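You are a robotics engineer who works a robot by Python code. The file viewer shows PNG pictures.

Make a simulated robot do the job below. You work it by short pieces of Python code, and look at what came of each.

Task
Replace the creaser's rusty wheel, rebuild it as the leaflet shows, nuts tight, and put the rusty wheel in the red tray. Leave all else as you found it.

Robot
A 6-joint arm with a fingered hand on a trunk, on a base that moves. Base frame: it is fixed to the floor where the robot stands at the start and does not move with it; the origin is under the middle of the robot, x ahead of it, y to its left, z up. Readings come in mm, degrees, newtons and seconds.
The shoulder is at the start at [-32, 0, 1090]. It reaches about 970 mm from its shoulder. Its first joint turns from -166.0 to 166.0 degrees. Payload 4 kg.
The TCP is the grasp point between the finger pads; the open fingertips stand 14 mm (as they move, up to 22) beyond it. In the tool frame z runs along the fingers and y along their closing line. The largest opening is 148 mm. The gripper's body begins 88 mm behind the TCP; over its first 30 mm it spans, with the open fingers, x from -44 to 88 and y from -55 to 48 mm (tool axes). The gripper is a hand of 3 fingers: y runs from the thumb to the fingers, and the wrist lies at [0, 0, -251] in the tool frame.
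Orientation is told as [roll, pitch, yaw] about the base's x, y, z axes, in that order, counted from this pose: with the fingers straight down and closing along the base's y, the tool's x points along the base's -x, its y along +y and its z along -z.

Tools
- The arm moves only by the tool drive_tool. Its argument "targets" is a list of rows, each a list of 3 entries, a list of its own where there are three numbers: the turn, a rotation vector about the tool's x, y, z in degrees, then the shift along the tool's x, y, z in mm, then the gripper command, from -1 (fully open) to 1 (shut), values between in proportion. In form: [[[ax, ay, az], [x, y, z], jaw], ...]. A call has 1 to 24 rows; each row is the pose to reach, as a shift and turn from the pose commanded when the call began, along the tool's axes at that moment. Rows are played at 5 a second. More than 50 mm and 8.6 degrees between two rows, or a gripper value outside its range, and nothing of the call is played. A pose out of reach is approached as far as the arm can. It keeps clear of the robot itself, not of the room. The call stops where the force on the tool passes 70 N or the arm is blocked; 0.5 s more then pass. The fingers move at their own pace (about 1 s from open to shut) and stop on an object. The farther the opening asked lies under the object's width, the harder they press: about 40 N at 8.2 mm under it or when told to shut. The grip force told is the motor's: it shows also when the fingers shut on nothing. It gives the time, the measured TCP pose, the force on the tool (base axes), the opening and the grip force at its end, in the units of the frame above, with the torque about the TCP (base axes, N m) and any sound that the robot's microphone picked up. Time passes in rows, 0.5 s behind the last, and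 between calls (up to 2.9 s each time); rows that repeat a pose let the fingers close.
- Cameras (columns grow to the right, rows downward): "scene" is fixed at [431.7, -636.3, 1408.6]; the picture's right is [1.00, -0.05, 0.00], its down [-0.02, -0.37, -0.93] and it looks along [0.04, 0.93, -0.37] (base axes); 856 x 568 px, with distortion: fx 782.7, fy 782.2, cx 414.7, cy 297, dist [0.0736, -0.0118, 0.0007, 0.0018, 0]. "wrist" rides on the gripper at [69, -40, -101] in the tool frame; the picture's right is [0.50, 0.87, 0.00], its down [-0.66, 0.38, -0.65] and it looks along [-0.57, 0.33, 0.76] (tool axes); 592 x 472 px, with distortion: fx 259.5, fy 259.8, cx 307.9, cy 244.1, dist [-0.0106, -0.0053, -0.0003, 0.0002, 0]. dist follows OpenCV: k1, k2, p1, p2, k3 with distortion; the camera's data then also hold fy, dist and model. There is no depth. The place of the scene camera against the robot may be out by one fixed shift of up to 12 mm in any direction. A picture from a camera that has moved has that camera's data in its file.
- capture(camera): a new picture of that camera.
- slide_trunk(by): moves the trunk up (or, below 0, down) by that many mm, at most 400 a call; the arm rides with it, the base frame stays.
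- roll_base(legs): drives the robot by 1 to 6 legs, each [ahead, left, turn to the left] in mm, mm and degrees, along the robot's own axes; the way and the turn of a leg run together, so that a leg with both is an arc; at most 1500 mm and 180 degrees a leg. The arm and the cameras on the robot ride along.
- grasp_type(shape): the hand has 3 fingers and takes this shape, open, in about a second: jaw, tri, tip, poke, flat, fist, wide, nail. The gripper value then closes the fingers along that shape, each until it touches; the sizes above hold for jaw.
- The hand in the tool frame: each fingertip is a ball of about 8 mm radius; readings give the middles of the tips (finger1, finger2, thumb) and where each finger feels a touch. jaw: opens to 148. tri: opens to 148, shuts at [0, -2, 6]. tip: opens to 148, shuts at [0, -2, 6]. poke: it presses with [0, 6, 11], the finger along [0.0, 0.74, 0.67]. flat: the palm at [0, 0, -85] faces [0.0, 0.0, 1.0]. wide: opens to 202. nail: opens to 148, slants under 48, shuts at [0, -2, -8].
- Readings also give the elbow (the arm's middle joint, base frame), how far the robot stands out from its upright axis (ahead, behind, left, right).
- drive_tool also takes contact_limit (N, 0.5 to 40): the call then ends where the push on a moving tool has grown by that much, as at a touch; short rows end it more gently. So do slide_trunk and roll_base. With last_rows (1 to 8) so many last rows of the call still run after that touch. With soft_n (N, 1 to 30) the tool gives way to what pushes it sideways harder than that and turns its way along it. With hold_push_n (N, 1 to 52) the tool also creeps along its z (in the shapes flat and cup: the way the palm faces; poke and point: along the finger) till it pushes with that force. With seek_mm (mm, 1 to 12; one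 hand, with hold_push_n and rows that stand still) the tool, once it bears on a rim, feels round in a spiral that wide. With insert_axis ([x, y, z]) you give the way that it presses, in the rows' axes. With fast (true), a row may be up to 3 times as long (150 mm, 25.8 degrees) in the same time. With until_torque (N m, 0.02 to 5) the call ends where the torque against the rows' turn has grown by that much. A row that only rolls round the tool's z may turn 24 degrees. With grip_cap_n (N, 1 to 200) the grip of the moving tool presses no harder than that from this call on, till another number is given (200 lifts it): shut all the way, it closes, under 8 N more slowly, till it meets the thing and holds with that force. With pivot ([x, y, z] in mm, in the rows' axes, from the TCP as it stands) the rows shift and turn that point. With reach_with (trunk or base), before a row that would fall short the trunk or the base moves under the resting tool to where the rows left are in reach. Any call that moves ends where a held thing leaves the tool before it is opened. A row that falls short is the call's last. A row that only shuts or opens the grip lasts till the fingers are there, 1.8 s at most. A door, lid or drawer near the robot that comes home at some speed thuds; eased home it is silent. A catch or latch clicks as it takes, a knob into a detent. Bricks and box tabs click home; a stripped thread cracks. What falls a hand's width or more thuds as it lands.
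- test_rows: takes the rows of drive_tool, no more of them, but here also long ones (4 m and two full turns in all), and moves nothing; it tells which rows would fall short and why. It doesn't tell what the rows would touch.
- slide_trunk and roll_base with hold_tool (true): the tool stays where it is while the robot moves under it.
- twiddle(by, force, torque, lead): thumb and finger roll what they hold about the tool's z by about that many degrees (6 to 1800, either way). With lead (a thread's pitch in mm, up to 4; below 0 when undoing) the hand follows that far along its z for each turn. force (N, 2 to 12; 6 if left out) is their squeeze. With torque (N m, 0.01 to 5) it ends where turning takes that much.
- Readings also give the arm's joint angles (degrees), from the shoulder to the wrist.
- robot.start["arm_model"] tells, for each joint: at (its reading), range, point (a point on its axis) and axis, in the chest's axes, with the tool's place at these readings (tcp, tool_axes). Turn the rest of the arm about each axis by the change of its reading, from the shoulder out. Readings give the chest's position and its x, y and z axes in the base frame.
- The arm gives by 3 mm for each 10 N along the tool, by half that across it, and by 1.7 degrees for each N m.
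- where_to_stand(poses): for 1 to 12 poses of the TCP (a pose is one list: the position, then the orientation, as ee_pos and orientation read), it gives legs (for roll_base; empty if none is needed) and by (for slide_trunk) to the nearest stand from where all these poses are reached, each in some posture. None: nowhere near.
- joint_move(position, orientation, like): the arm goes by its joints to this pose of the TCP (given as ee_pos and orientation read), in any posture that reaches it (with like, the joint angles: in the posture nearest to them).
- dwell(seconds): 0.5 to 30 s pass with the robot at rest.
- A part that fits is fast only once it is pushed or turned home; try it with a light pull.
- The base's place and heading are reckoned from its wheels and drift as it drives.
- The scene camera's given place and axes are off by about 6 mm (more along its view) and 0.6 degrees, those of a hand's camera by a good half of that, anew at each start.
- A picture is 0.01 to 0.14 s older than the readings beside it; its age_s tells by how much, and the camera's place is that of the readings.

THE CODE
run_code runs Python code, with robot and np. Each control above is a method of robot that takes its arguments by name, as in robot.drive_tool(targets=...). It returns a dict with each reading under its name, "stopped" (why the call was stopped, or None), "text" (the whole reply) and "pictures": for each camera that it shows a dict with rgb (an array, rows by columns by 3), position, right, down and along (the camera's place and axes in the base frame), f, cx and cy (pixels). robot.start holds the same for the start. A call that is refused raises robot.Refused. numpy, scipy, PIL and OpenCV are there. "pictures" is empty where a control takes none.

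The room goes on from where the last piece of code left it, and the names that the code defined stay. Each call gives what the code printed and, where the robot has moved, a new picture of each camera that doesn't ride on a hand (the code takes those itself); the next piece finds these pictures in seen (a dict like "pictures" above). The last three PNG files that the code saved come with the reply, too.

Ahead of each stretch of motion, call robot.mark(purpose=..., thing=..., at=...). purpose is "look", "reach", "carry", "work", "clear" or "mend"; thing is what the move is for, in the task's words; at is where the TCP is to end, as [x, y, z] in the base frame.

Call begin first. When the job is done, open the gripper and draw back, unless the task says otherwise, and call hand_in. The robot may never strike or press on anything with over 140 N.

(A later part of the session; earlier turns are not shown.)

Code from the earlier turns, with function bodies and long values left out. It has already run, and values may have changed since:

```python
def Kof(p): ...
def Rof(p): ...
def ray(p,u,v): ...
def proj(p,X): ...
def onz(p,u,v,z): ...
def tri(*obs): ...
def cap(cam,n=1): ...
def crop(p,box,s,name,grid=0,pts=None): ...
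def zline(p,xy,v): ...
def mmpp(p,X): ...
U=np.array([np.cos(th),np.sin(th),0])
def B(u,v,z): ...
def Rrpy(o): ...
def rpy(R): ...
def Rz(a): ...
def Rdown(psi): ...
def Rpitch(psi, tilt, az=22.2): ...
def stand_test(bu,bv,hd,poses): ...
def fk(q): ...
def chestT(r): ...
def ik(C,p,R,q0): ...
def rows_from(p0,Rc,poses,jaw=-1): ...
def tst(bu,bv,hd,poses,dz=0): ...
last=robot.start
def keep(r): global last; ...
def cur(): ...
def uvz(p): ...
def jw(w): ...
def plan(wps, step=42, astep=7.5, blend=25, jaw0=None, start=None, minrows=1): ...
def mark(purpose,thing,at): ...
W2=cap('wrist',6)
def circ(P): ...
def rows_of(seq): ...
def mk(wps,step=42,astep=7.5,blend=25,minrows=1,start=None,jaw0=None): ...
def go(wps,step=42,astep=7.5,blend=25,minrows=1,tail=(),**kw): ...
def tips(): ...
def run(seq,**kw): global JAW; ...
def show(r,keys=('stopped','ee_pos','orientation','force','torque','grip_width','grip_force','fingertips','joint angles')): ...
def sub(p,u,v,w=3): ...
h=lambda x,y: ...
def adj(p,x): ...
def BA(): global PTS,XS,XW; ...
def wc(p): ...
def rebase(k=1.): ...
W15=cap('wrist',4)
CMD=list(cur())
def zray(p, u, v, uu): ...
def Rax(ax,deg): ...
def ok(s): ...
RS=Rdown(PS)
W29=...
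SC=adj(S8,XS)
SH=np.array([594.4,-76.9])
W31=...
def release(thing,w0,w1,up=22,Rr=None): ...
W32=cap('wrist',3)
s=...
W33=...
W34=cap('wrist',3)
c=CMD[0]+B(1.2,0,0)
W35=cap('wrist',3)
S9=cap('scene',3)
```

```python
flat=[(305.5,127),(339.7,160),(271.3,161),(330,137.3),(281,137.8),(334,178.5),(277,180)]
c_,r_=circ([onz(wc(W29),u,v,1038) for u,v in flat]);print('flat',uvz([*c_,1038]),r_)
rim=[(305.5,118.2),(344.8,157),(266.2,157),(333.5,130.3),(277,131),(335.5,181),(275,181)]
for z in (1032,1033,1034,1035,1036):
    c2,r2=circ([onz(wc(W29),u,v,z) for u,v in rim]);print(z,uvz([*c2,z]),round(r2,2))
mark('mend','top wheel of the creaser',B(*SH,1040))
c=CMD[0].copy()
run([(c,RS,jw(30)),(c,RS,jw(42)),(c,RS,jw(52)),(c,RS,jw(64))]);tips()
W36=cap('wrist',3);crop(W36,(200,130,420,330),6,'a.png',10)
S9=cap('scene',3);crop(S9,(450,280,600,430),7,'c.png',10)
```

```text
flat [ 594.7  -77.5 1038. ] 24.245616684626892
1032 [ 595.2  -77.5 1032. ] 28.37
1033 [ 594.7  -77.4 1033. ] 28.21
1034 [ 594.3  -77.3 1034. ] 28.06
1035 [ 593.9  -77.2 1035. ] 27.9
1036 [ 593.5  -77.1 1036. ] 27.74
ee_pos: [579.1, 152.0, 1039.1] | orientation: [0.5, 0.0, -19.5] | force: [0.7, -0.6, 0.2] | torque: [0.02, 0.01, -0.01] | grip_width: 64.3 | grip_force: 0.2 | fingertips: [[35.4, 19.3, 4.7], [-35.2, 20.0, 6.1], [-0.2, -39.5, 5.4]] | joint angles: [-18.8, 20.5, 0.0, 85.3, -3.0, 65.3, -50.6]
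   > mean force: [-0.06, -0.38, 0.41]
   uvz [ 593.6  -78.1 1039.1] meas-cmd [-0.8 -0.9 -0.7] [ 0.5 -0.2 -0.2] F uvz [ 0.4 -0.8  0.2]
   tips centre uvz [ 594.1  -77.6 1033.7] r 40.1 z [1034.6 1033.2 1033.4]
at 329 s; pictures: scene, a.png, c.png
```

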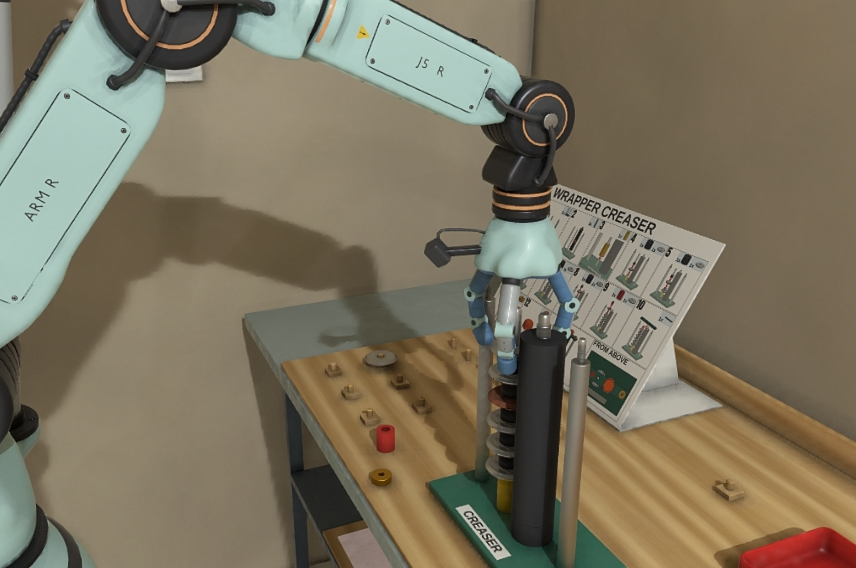

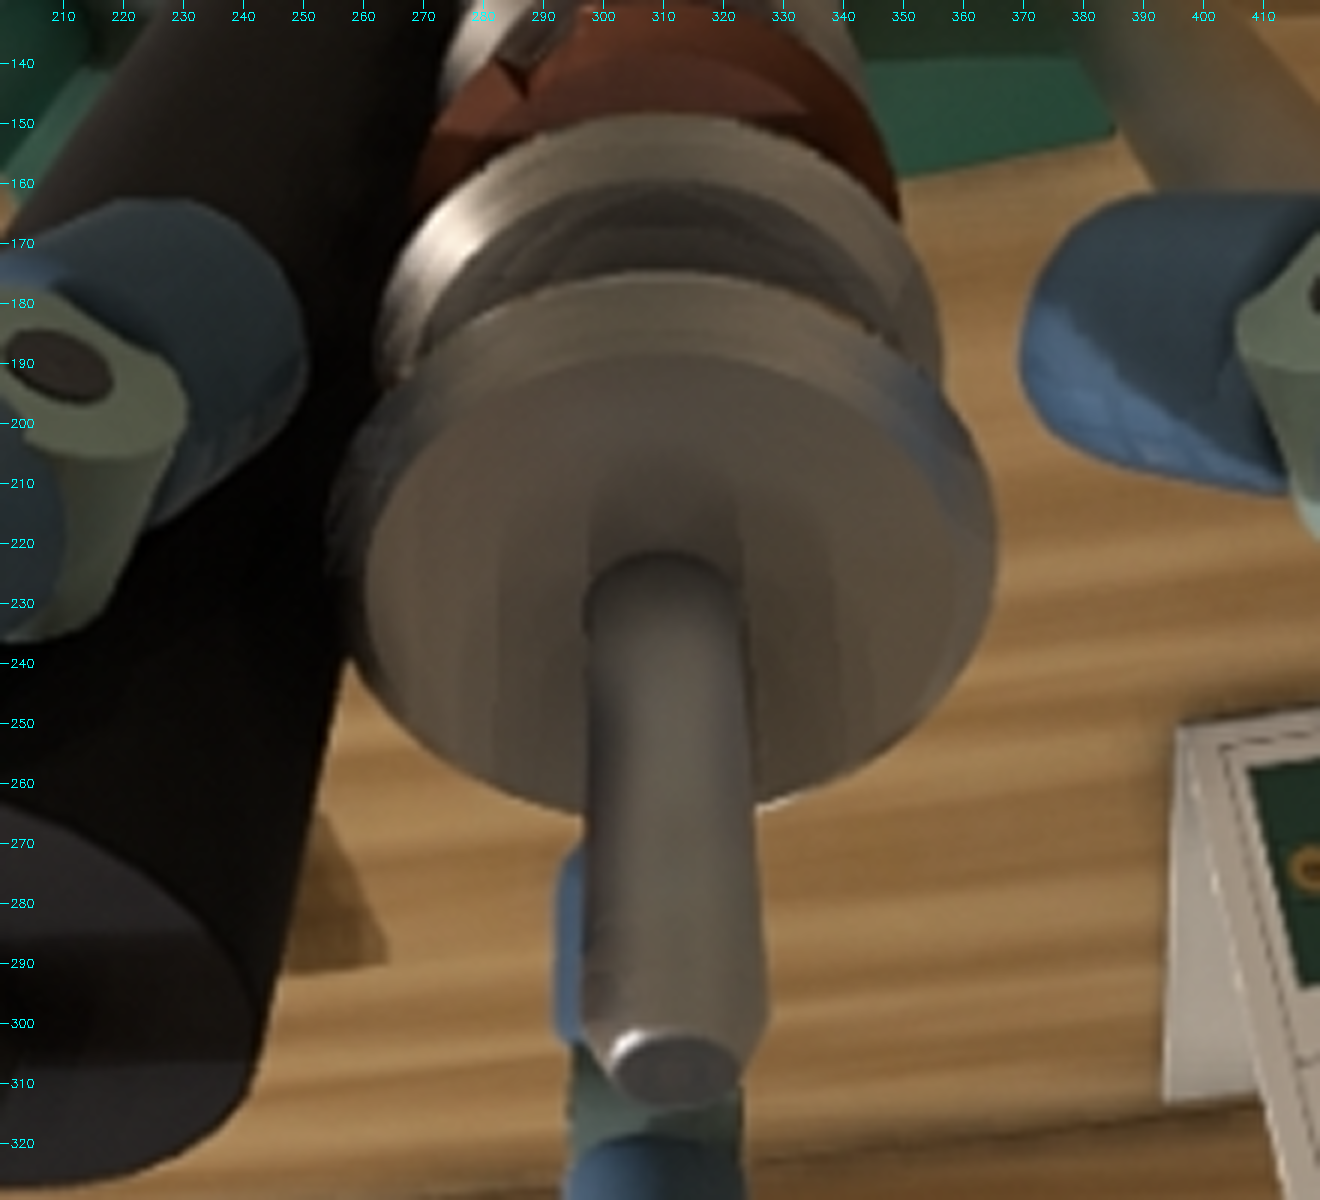

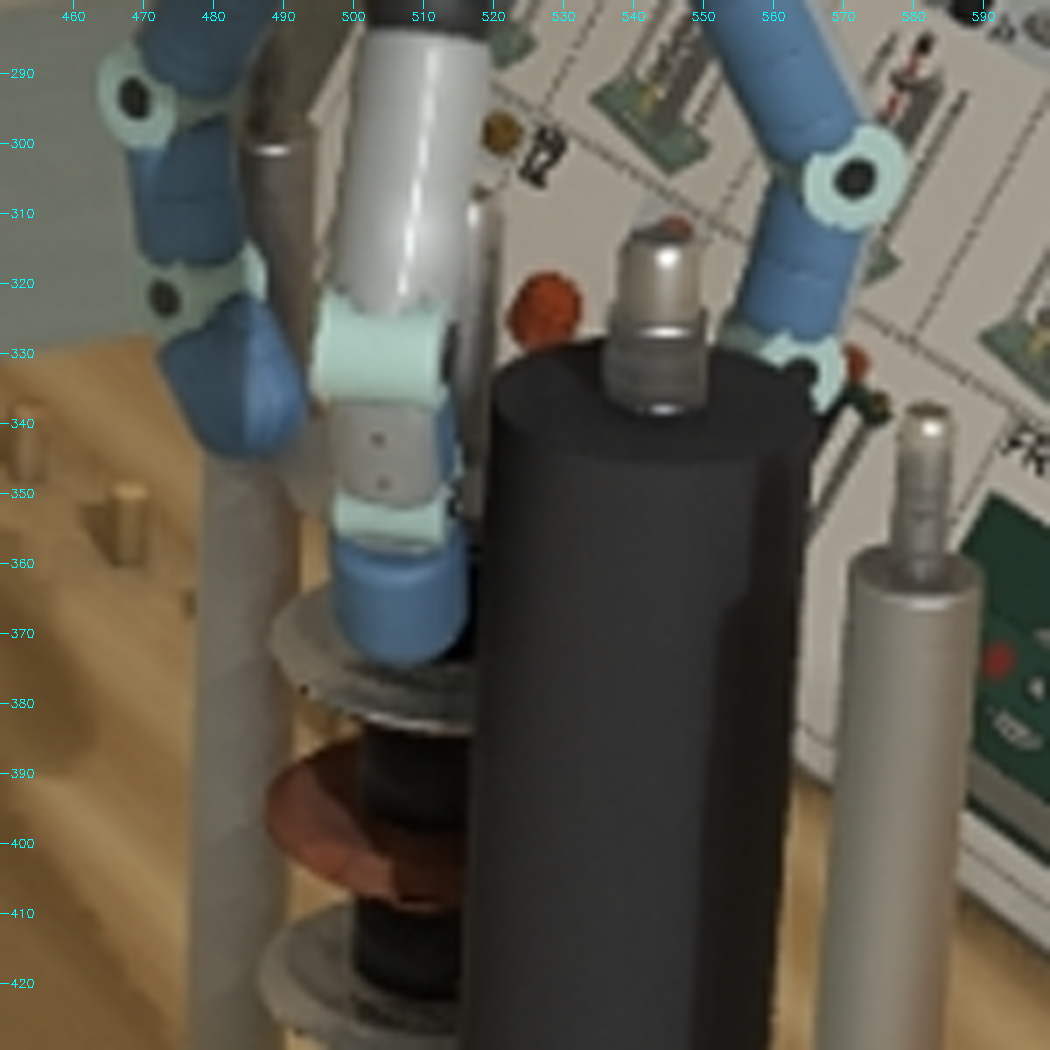

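```python
c=CMD[0]+B(0.4,0.5,0.6)
run([(c,RS,jw(58)),(c,RS,jw(49)),(c,RS,jw(49)),(c,RS,jw(49))],grip_cap_n=7);tips()
W37=cap('wrist',3);crop(W37,(200,130,420,330),6,'a.png',10)
```

```text
ee_pos: [580.2, 152.1, 1038.2] | orientation: [0.5, 0.0, -19.5] | force: [0.3, 0.4, 0.0] | torque: [0.02, 0.02, -0.01] | grip_width: 50.4 | grip_force: 6.8 | fingertips: [[28.6, 17.1, 5.4], [-27.9, 16.5, 5.5], [0.5, -33.5, 6.0]] | joint angles: [-18.9, 20.8, 0.0, 84.7, -3.0, 65.5, -50.5]
   > mean force: [-0.03, -0.04, -0.12]
   > touch: [[23.7, 13.7, 5.5], [-23.4, 13.4, 4.8], [0.1, -26.2, 5.4]]
   uvz [ 594.7  -78.4 1038.2] meas-cmd [-0.1 -1.7 -2.2] [ 0.5 -0.2 -0.2] F uvz [0.4 0.3 0. ]
   tips centre uvz [ 594.   -78.3 1032.6] r 33.1 z [1032.9 1032.8 1031.9]
at 330 s; pictures: scene, a.png
```

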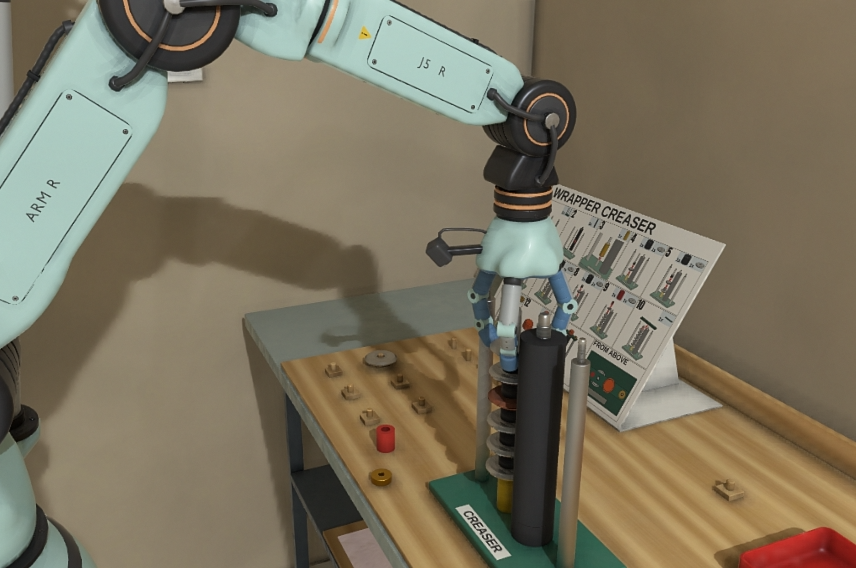

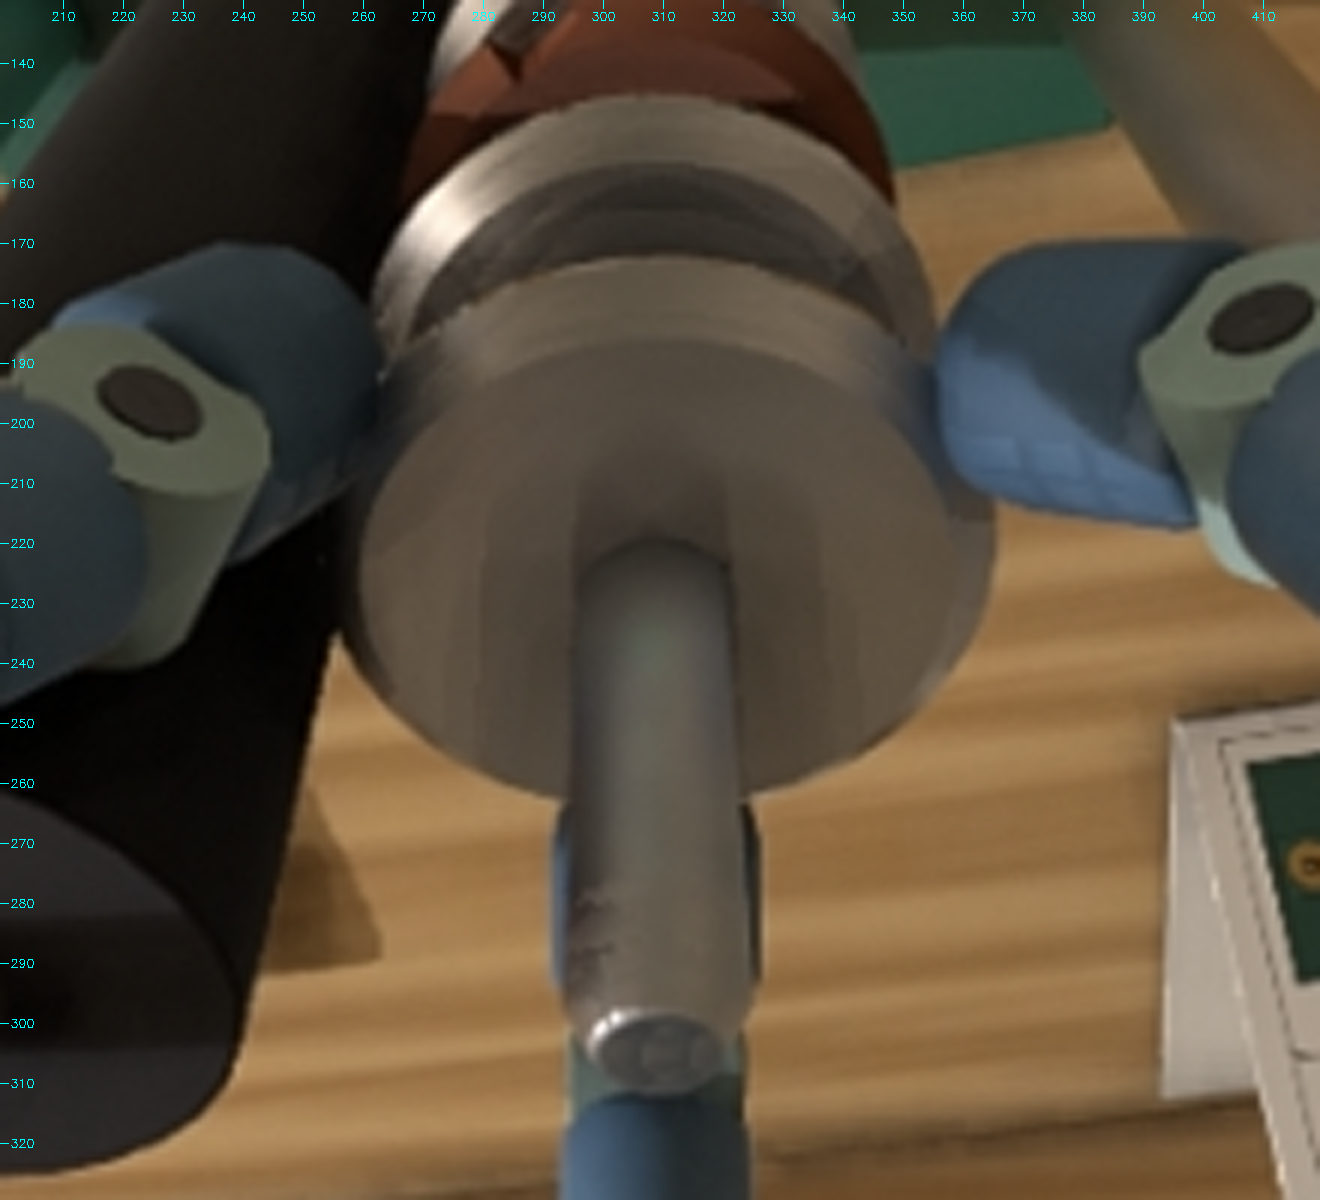

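```python
WH1=dict(pose=cur(),W=W37)
mark('carry','top wheel of the creaser',B(527.5,209,826))
JW=jw(49)
go([(B(594.4,-76.6,1102),RS,JW)],step=5,contact_limit=5);tips()
W38=cap('wrist',3);crop(W38,(200,130,420,330),6,'a.png',10)
crop(W31,(420,130,592,300),7,'b.png',10)
```

```text
ee_pos: [579.2, 154.1, 1101.8] | orientation: [0.5, 0.0, -19.5] | force: [0.5, 0.2, -1.4] | torque: [0.02, -0.07, 0.02] | grip_width: 50.5 | grip_force: 7.4 | fingertips: [[29.1, 16.6, 6.4], [-27.5, 15.9, 6.1], [0.5, -33.5, 6.0]] | joint angles: [-19.4, 18.4, 0.0, 78.1, -2.9, 74.6, -50.5]
   > touch: [[23.3, 14.6, 5.1], [-23.2, 13.3, 5.3], [0.1, -26.9, 3.6]]
   uvz [ 594.5  -76.2 1101.8] meas-cmd [ 0.1  0.4 -0.2] [ 0.5 -0.2 -0.2] F uvz [ 0.5 -0.  -1.4]
   tips centre uvz [ 593.4  -75.9 1095.6] r 32.9 z [1095.5 1095.8 1095.5]
at 333 s; pictures: scene, a.png, b.png
```

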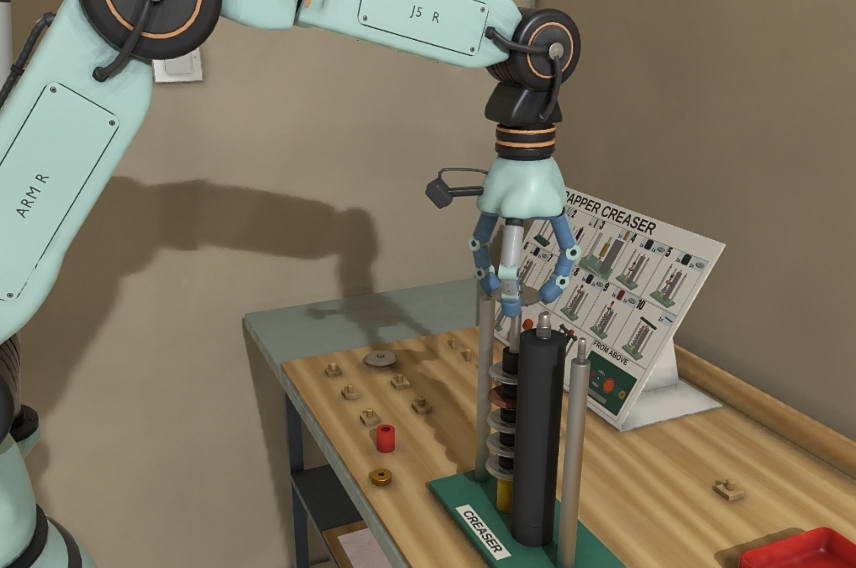

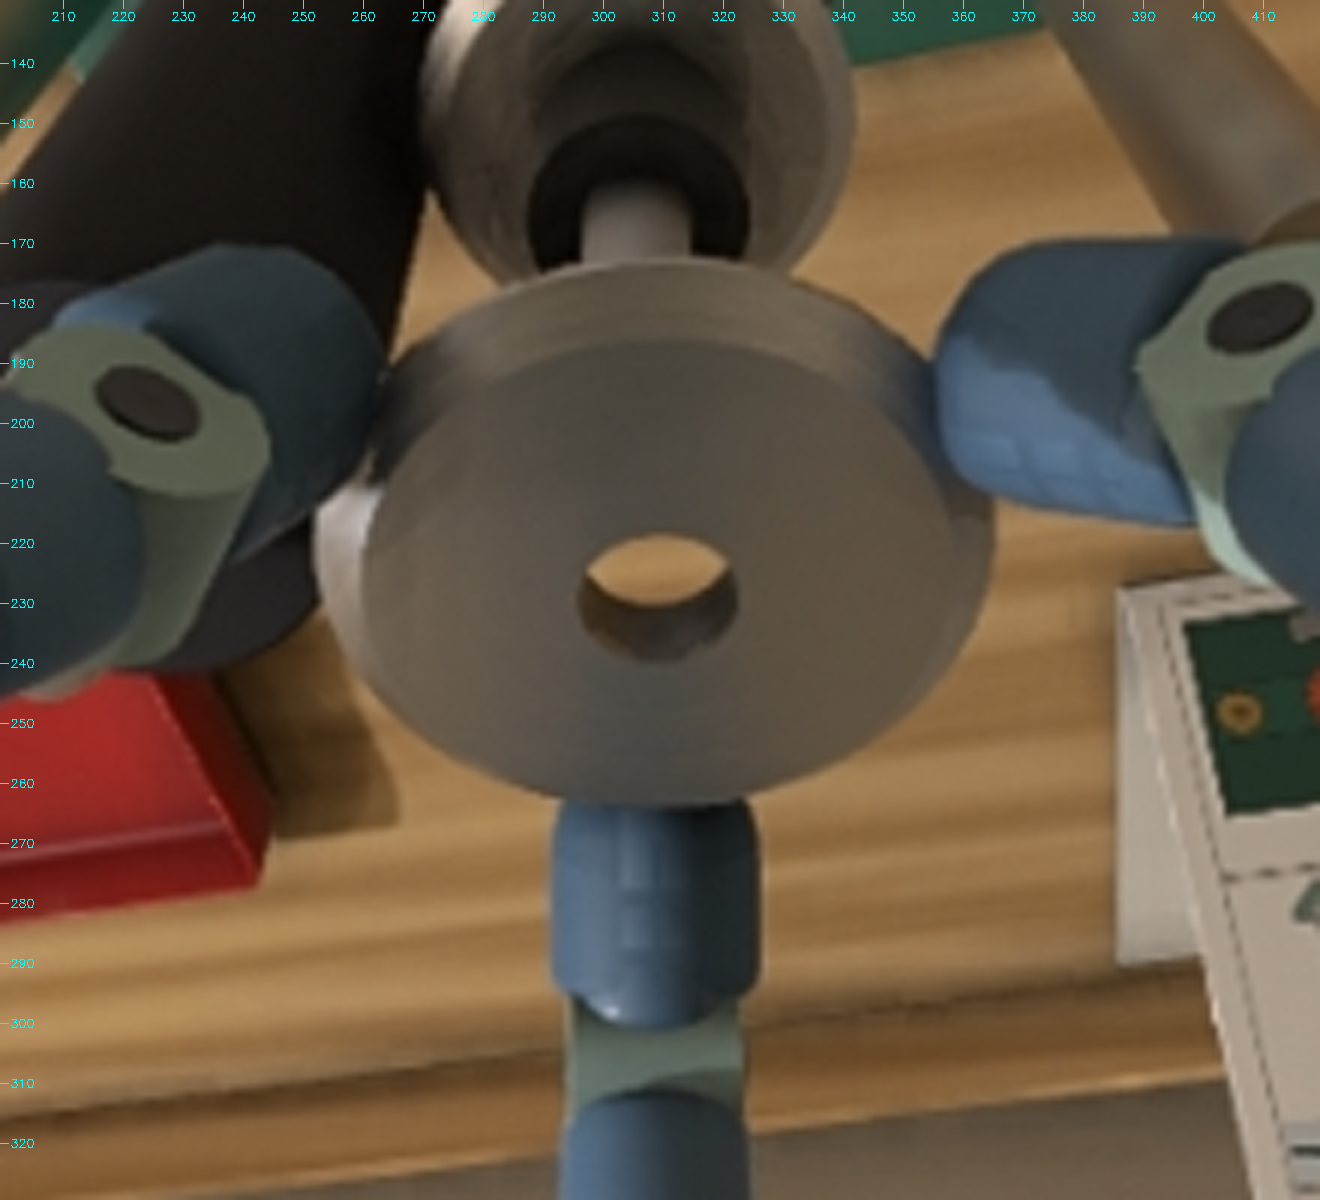

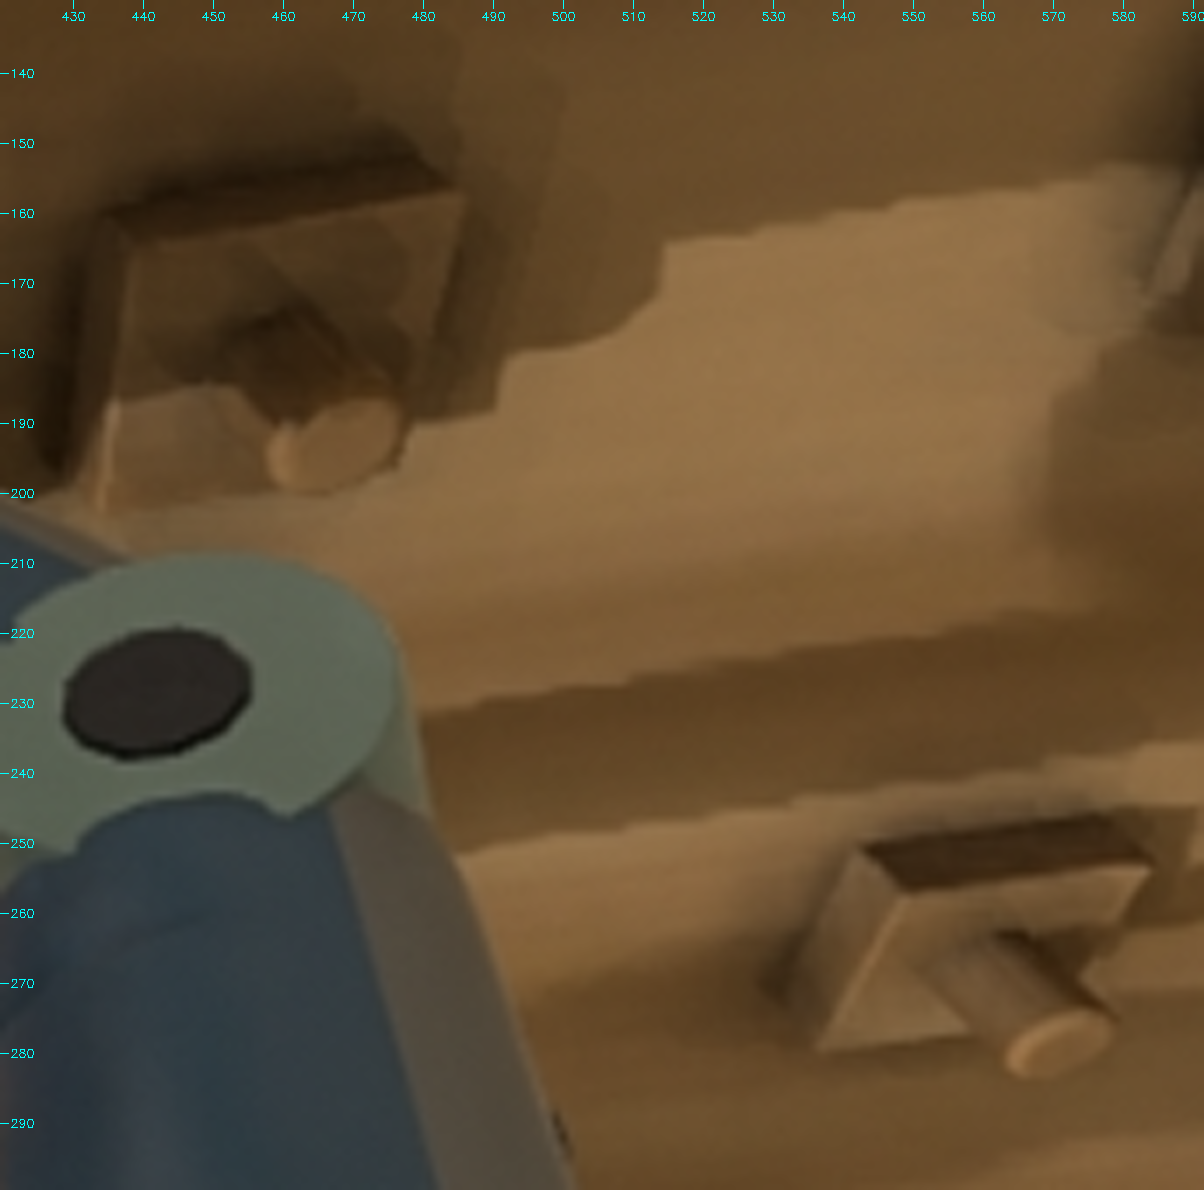

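```python
def inhand(W,u,v,zt):
    p,Rm=cur();o,d=ray(wc(W),u,v);o=Rm.T@(o-p);d=Rm.T@d;return o+d*(zt-o[2])/d[2]
print('hole in hand',inhand(W38,309.1,229.3,0.7))
print('blk3',uvz(tri((wc(W31),468.3,193),(SC,369.5,409.5))[0]),uvz(tri((wc(W31),468.3,193),(wc(W2),544.7,64.5))[0]))
print('blk2',uvz(tri((wc(W31),571,279),(SC,421.3,397.7))[0]),uvz(tri((wc(W31),571,279),(wc(W15),*h(944,179)))[0]))
for z in (808.4,): print('base corner',uvz(onz(wc(W31),542,250.5,z)),uvz(onz(wc(W31),434,160,z)))
print('top corner',[uvz(onz(wc(W31),548.5,257.3,z)) for z in (815,816.4,818)])
print('pegs',[uvz(onz(wc(W31),468.3,193,z)) for z in (824,826,828)])
s=mk([(B(594,-76,1140),RS,JW),(B(535,180,1135),RS,JW),(B(527.5,207,1030),RS,JW),(B(527.5,207,885),RS,JW)],step=36,blend=40)
if ok(s):
    run(s);tips()
    W39=cap('wrist',4);crop(W39,(240,110,380,280),8,'a.png',10)
```

```text
hole in hand [0.9 1.3 0.7]
blk3 [530.2 211.1 819.6] [526.3 206.3 825.9]
blk2 [677.4 344.9 761.4] [594.  229.2 843.1]
base corner [600.9 280.8 808.4] [514.2 195.5 808.4]
top corner [array([601.5, 281.2, 815. ]), array([599.8, 279.7, 816.4]), array([597.8, 278. , 818. ])]
pegs [array([528.7, 209.1, 824. ]), array([527.3, 208. , 826. ]), array([525.8, 206.8, 828. ])]
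ee_pos: [411.3, 391.2, 884.0] | orientation: [0.2, 0.3, -19.5] | force: [0.1, 0.1, -1.1] | torque: [0.0, -0.03, -0.02] | grip_width: 50.4 | grip_force: 6.9 | fingertips: [[29.0, 15.4, 5.8], [-27.9, 16.5, 5.5], [0.5, -33.5, 6.0]] | joint angles: [-49.5, 33.7, 0.0, 95.8, -9.4, 44.9, -14.6]
   > touch: [[24.1, 13.0, 5.3], [-22.5, 13.0, 4.6], [0.2, -29.2, 2.9]]
   uvz [528.6 206.8 884. ] meas-cmd [ 1.1 -0.2 -1. ] [ 0.3  0.2 -0.2] F uvz [ 0.1  0.1 -1.1]
   tips centre uvz [528.1 206.5 878.2] r 32.9 z [878.4 878.4 877.9]
at 337 s; pictures: scene, a.png
```

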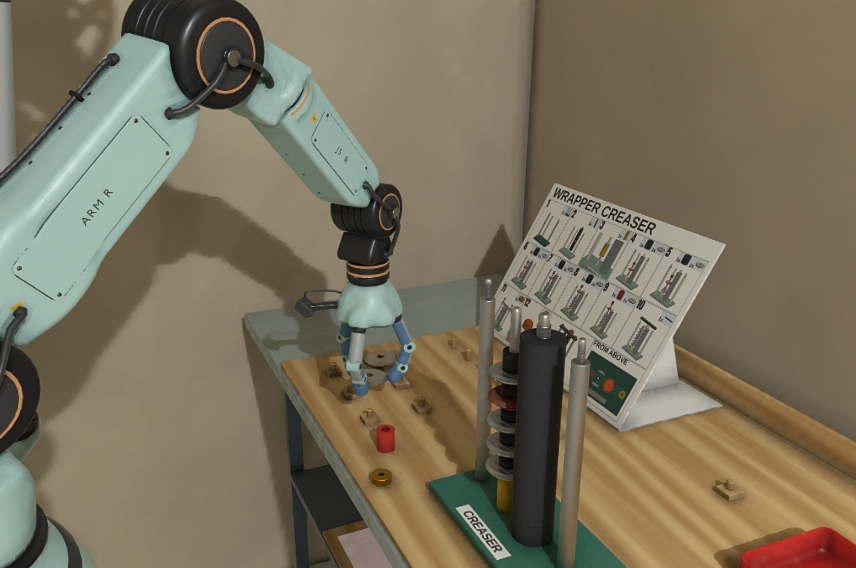

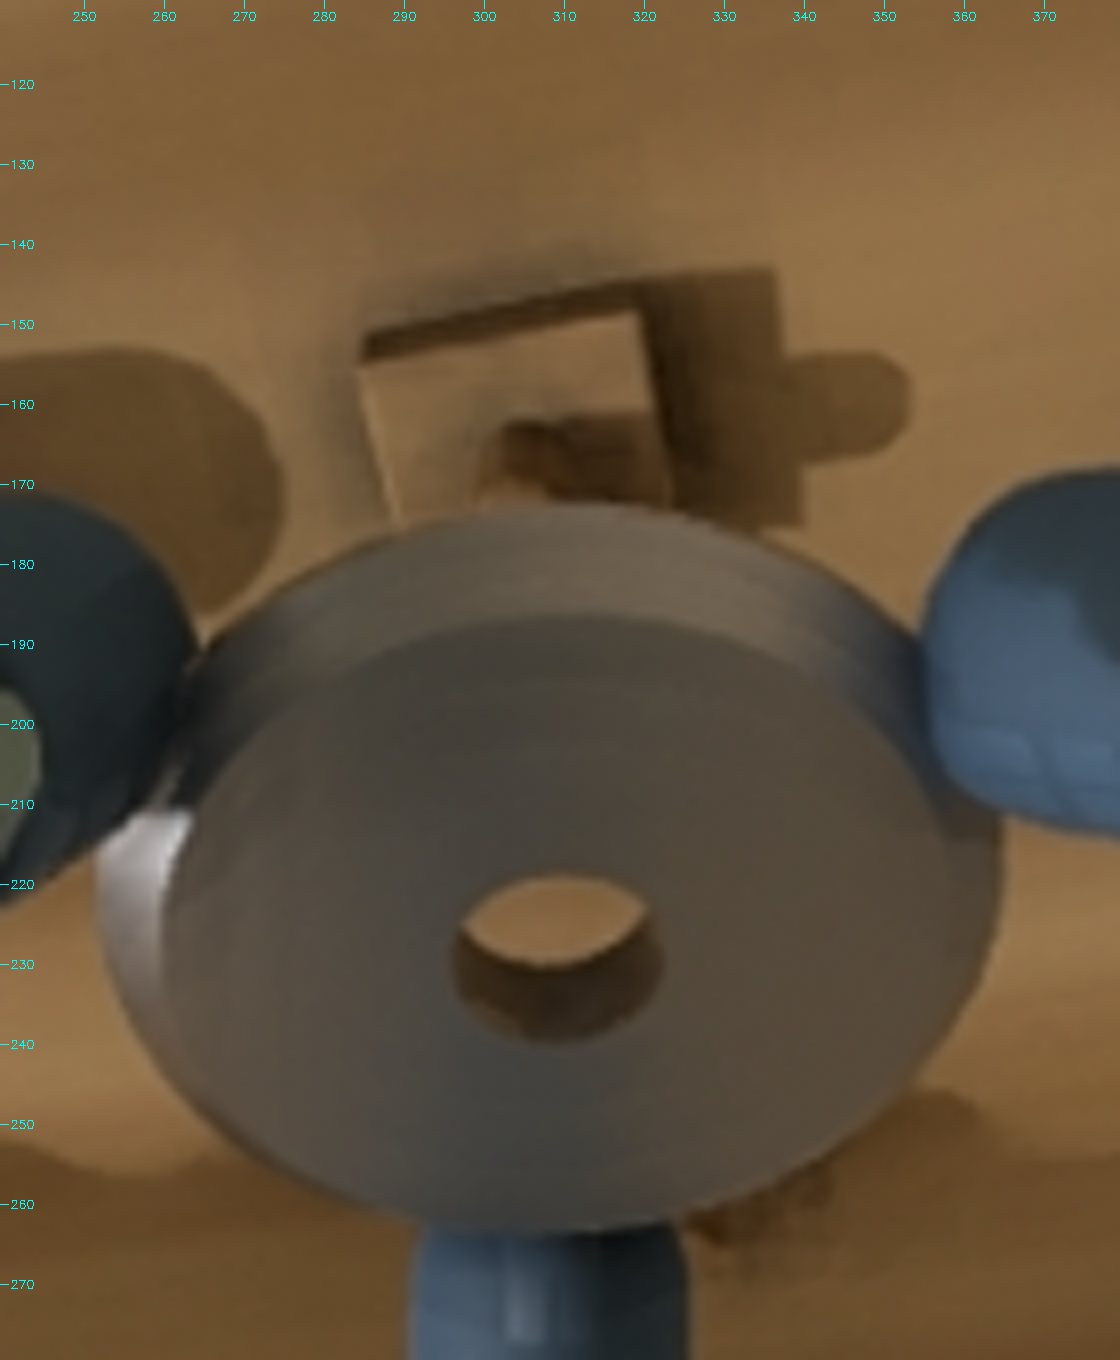

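```python
a=onz(wc(W39),284.3,155.3,815.5);b=onz(wc(W39),319.2,148.3,815.5);wd=np.linalg.norm(a-b);pg=(a+b)/2+U*wd/2
print(uvz(a),uvz(b),wd,'peg',uvz(pg), uvz(onz(wc(W39),305,162,815.5)))
p,Rm=cur();hh=inhand(W39,309.1,229.3,0.);off=Rm@hh;print('hole off',uvz(off))
PG3=np.array([527.3,207.5,0]);PG3[:2]=(uvz(pg)[:2]*2+[527.3,208])/3
t=B(PG3[0],PG3[1],0)-np.r_[off[:2],0];print(uvz(t))
t=t-B(.4,0,0)
go([(t+[0,0,842],RS,JW)],step=14);
e=cur()[0]-(t+B(.4,0,0));print('err',uvz(e)[:2])
```

```text
[515.1 193.8 815.5] [515.2 217.3 815.5] 23.45653509209848 peg [526.9 205.6 815.5] [522.4 206.3 815.5]
hole off [-1.7  0.7  0. ]
[528.7 205.7   0. ]
ee_pos: [410.1, 390.9, 842.8] | orientation: [0.1, 0.3, -19.5] | force: [0.3, 0.3, -1.7] | torque: [-0.04, -0.03, -0.01] | grip_width: 50.6 | grip_force: 7.7 | fingertips: [[29.0, 15.4, 5.8], [-27.9, 16.5, 5.5], [0.5, -33.5, 6.0]] | joint angles: [-49.0, 37.8, 0.0, 96.3, -10.1, 40.4, -14.0]
   > touch: [[23.4, 12.7, 4.2], [-22.5, 12.1, 5.5], [-0.1, -26.3, 3.3]]
   uvz [527.4 207.  842.8] meas-cmd [-0.9  1.3  0.8] [ 0.2  0.2 -0.2] F uvz [ 0.4  0.2 -1.7]
err [-1.3  1.3]
at 338 s; pictures: scene
```

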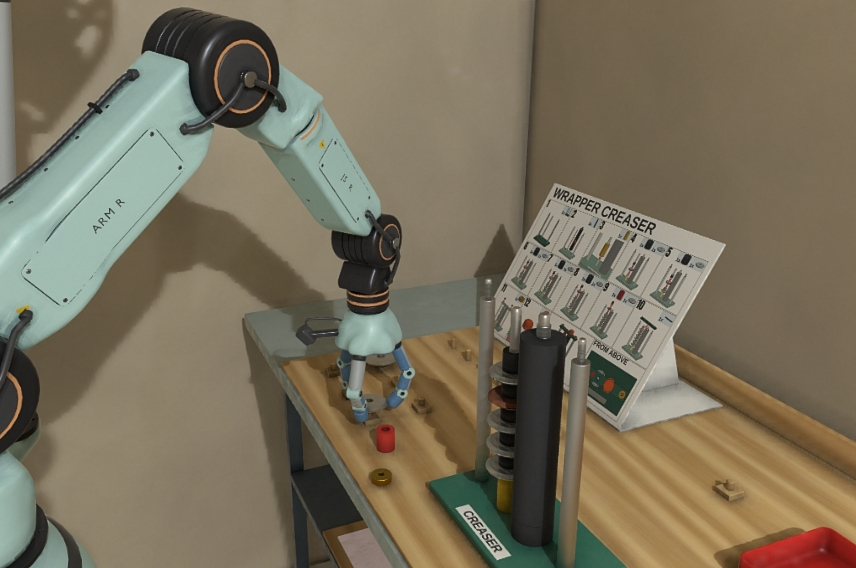

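```python
t2=t+B(.9,-.6,0)
go([(t2+[0,0,837],RS,JW),(t2+[0,0,820],RS,JW)],step=3.5,contact_limit=2.5);tips()
W40=cap('wrist',3);crop(W40,(240,140,380,280),8,'a.png',10)
```

```text
ee_pos: [412.5, 389.1, 825.9] | orientation: [0.2, 0.3, -19.5] | force: [-0.3, -0.4, 0.0] | torque: [0.04, 0.01, 0.01] | grip_width: 50.7 | grip_force: 7.3 | fingertips: [[28.6, 16.4, 5.7], [-27.9, 16.5, 5.5], [0.5, -33.5, 6.0]] | joint angles: [-48.6, 39.6, 0.0, 96.2, -10.5, 38.5, -14.0]
   > touch: [[23.5, 13.8, 6.8], [-23.8, 13.1, 5.0], [-0.1, -27.1, 2.8]]
   > stopped in row 7: the force on the tool changed by as much as was asked; the commanded pose now lies on the row's line, as far along as the tool got
   uvz [528.9 204.4 825.9] meas-cmd [-0.3 -0.7  0. ] [ 0.3  0.2 -0.2] F uvz [-0.4 -0.3  0. ]
   tips centre uvz [528.3 204.2 820.2] r 33.0 z [820.4 820.3 819.8]
at 340 s; pictures: scene, a.png
```

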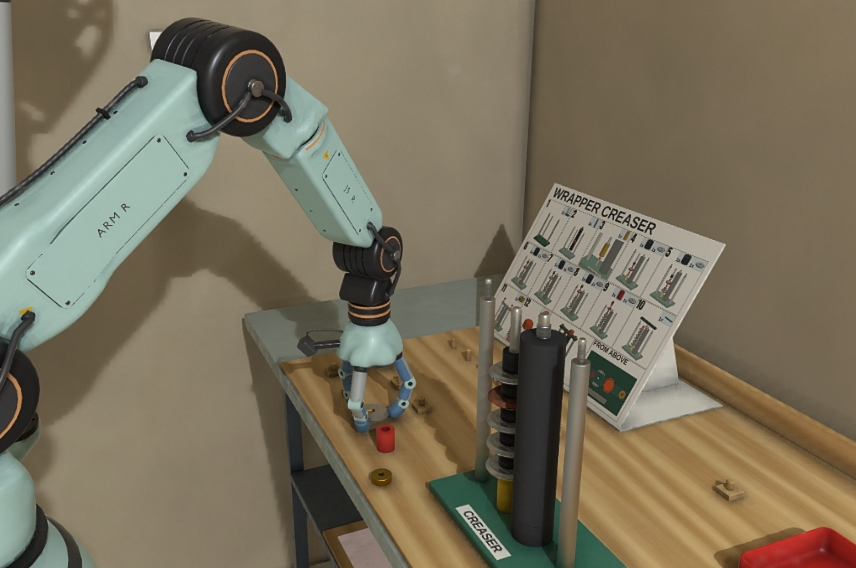

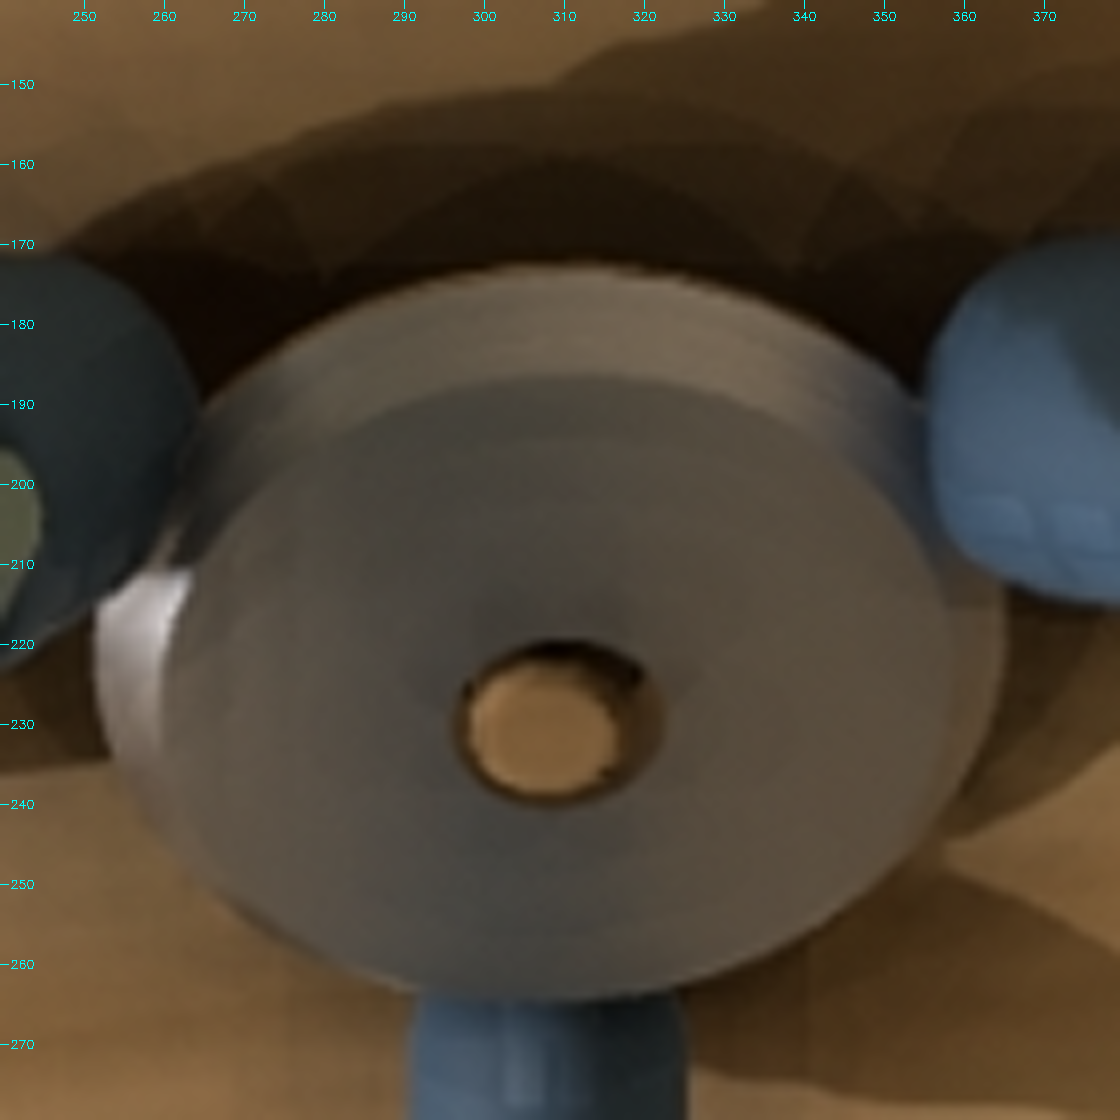

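```python
WH1_REST=dict(pose=cur(),cmd=CMD[0].copy())
release('top wheel of the creaser',57,68,24)
W41=cap('wrist',3);crop(W41,(0,0,592,472),2,'a.png',50)
mark('reach','upper black spacer of the creaser',B(*SH,1028))
s=mk([(B(528,205,1125),RS,jw(55)),(B(575,0,1165),RS,jw(40)),(B(593.8,-77,1150),RS,jw(40)),(B(593.8,-77,1100),RS,jw(40))],step=44,blend=40)
if ok(s):
    run(s)
    e=uvz(cur()[0]-CMD[0])
    if np.abs(e[:2]).max()<2.5:
        go([(B(593.8,-77,1028.5),RS,jw(38))],step=9,contact_limit=3);tips()
        W42=cap('wrist',3);crop(W42,(100,80,520,360),3,'b.png',20)
```

```text
ee_pos: [411.5, 390.2, 849.8] | orientation: [0.3, 0.3, -19.5] | force: [-0.1, -0.4, 0.0] | torque: [-0.02, 0.01, 0.01] | grip_width: 67.9 | grip_force: 0.0 | fingertips: [[35.9, 20.4, 6.5], [-36.1, 21.8, 4.9], [-0.4, -41.0, 5.5]] | joint angles: [-49.0, 37.0, 0.0, 96.3, -10.0, 40.9, -14.2]
   uvz [528.4 205.8 849.8] meas-cmd [-0.8  0.7 -0.1] [ 0.4  0.2 -0.2] F uvz [-0.2 -0.3  0. ]
ee_pos: [580.3, 149.0, 1099.8] | orientation: [-0.1, 0.2, -19.5] | force: [-0.3, 0.2, 0.3] | torque: [0.0, -0.01, 0.03] | grip_width: 38.5 | grip_force: 0.0 | fingertips: [[24.2, 14.3, 5.1], [-25.6, 14.3, 6.5], [0.3, -28.3, 6.3]] | joint angles: [-19.0, 18.6, 0.0, 78.0, -3.1, 74.8, -50.9]
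   uvz [ 593.6  -81.3 1099.8] meas-cmd [-0.2 -4.3 -0.2] [-0.   0.2 -0.2] F uvz [-0.2  0.3  0.3]
at 346 s; pictures: scene, a.png
```

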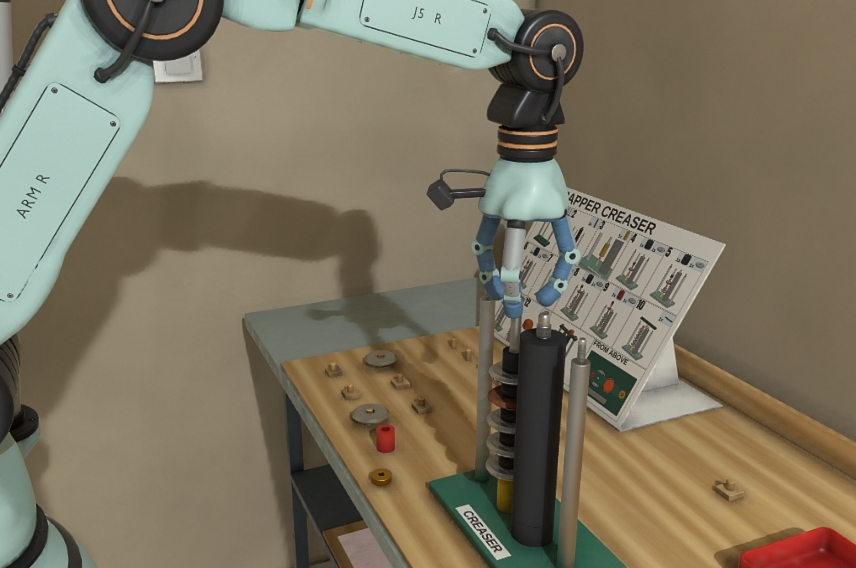

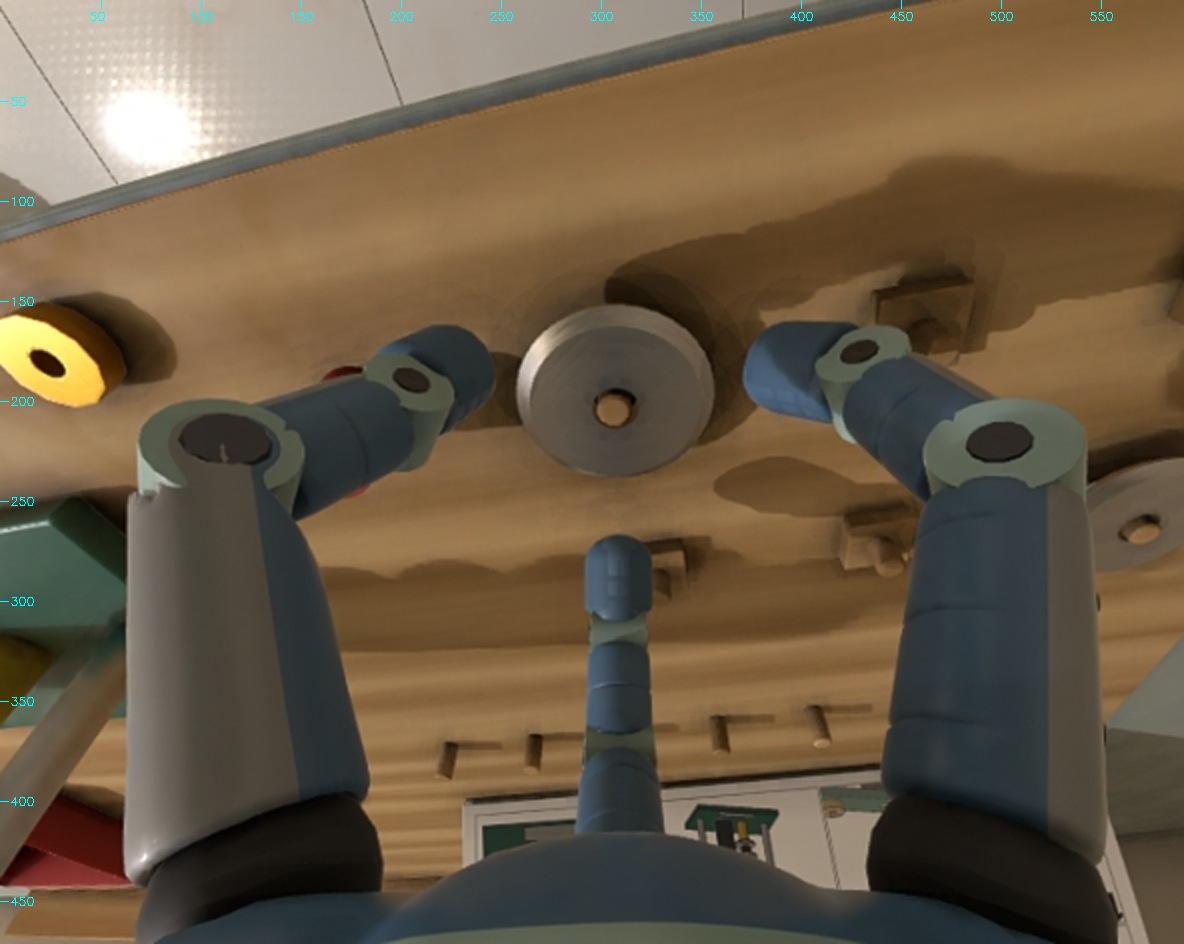

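```python
print(last['robot x, y, heading'],last['chest position'],last['chest axes'])
W42=cap('wrist',3);crop(W42,(250,130,370,240),9,'b.png',10)
```

```text
[88.1, -14.2, 0.2] [26.9, -14.1, 1094.9] [[0.9872, 0.001, -0.1592], [-0.001, 1.0, 0.0001], [0.1592, 0.0001, 0.9872]]
at 346 s; pictures: b.png
```

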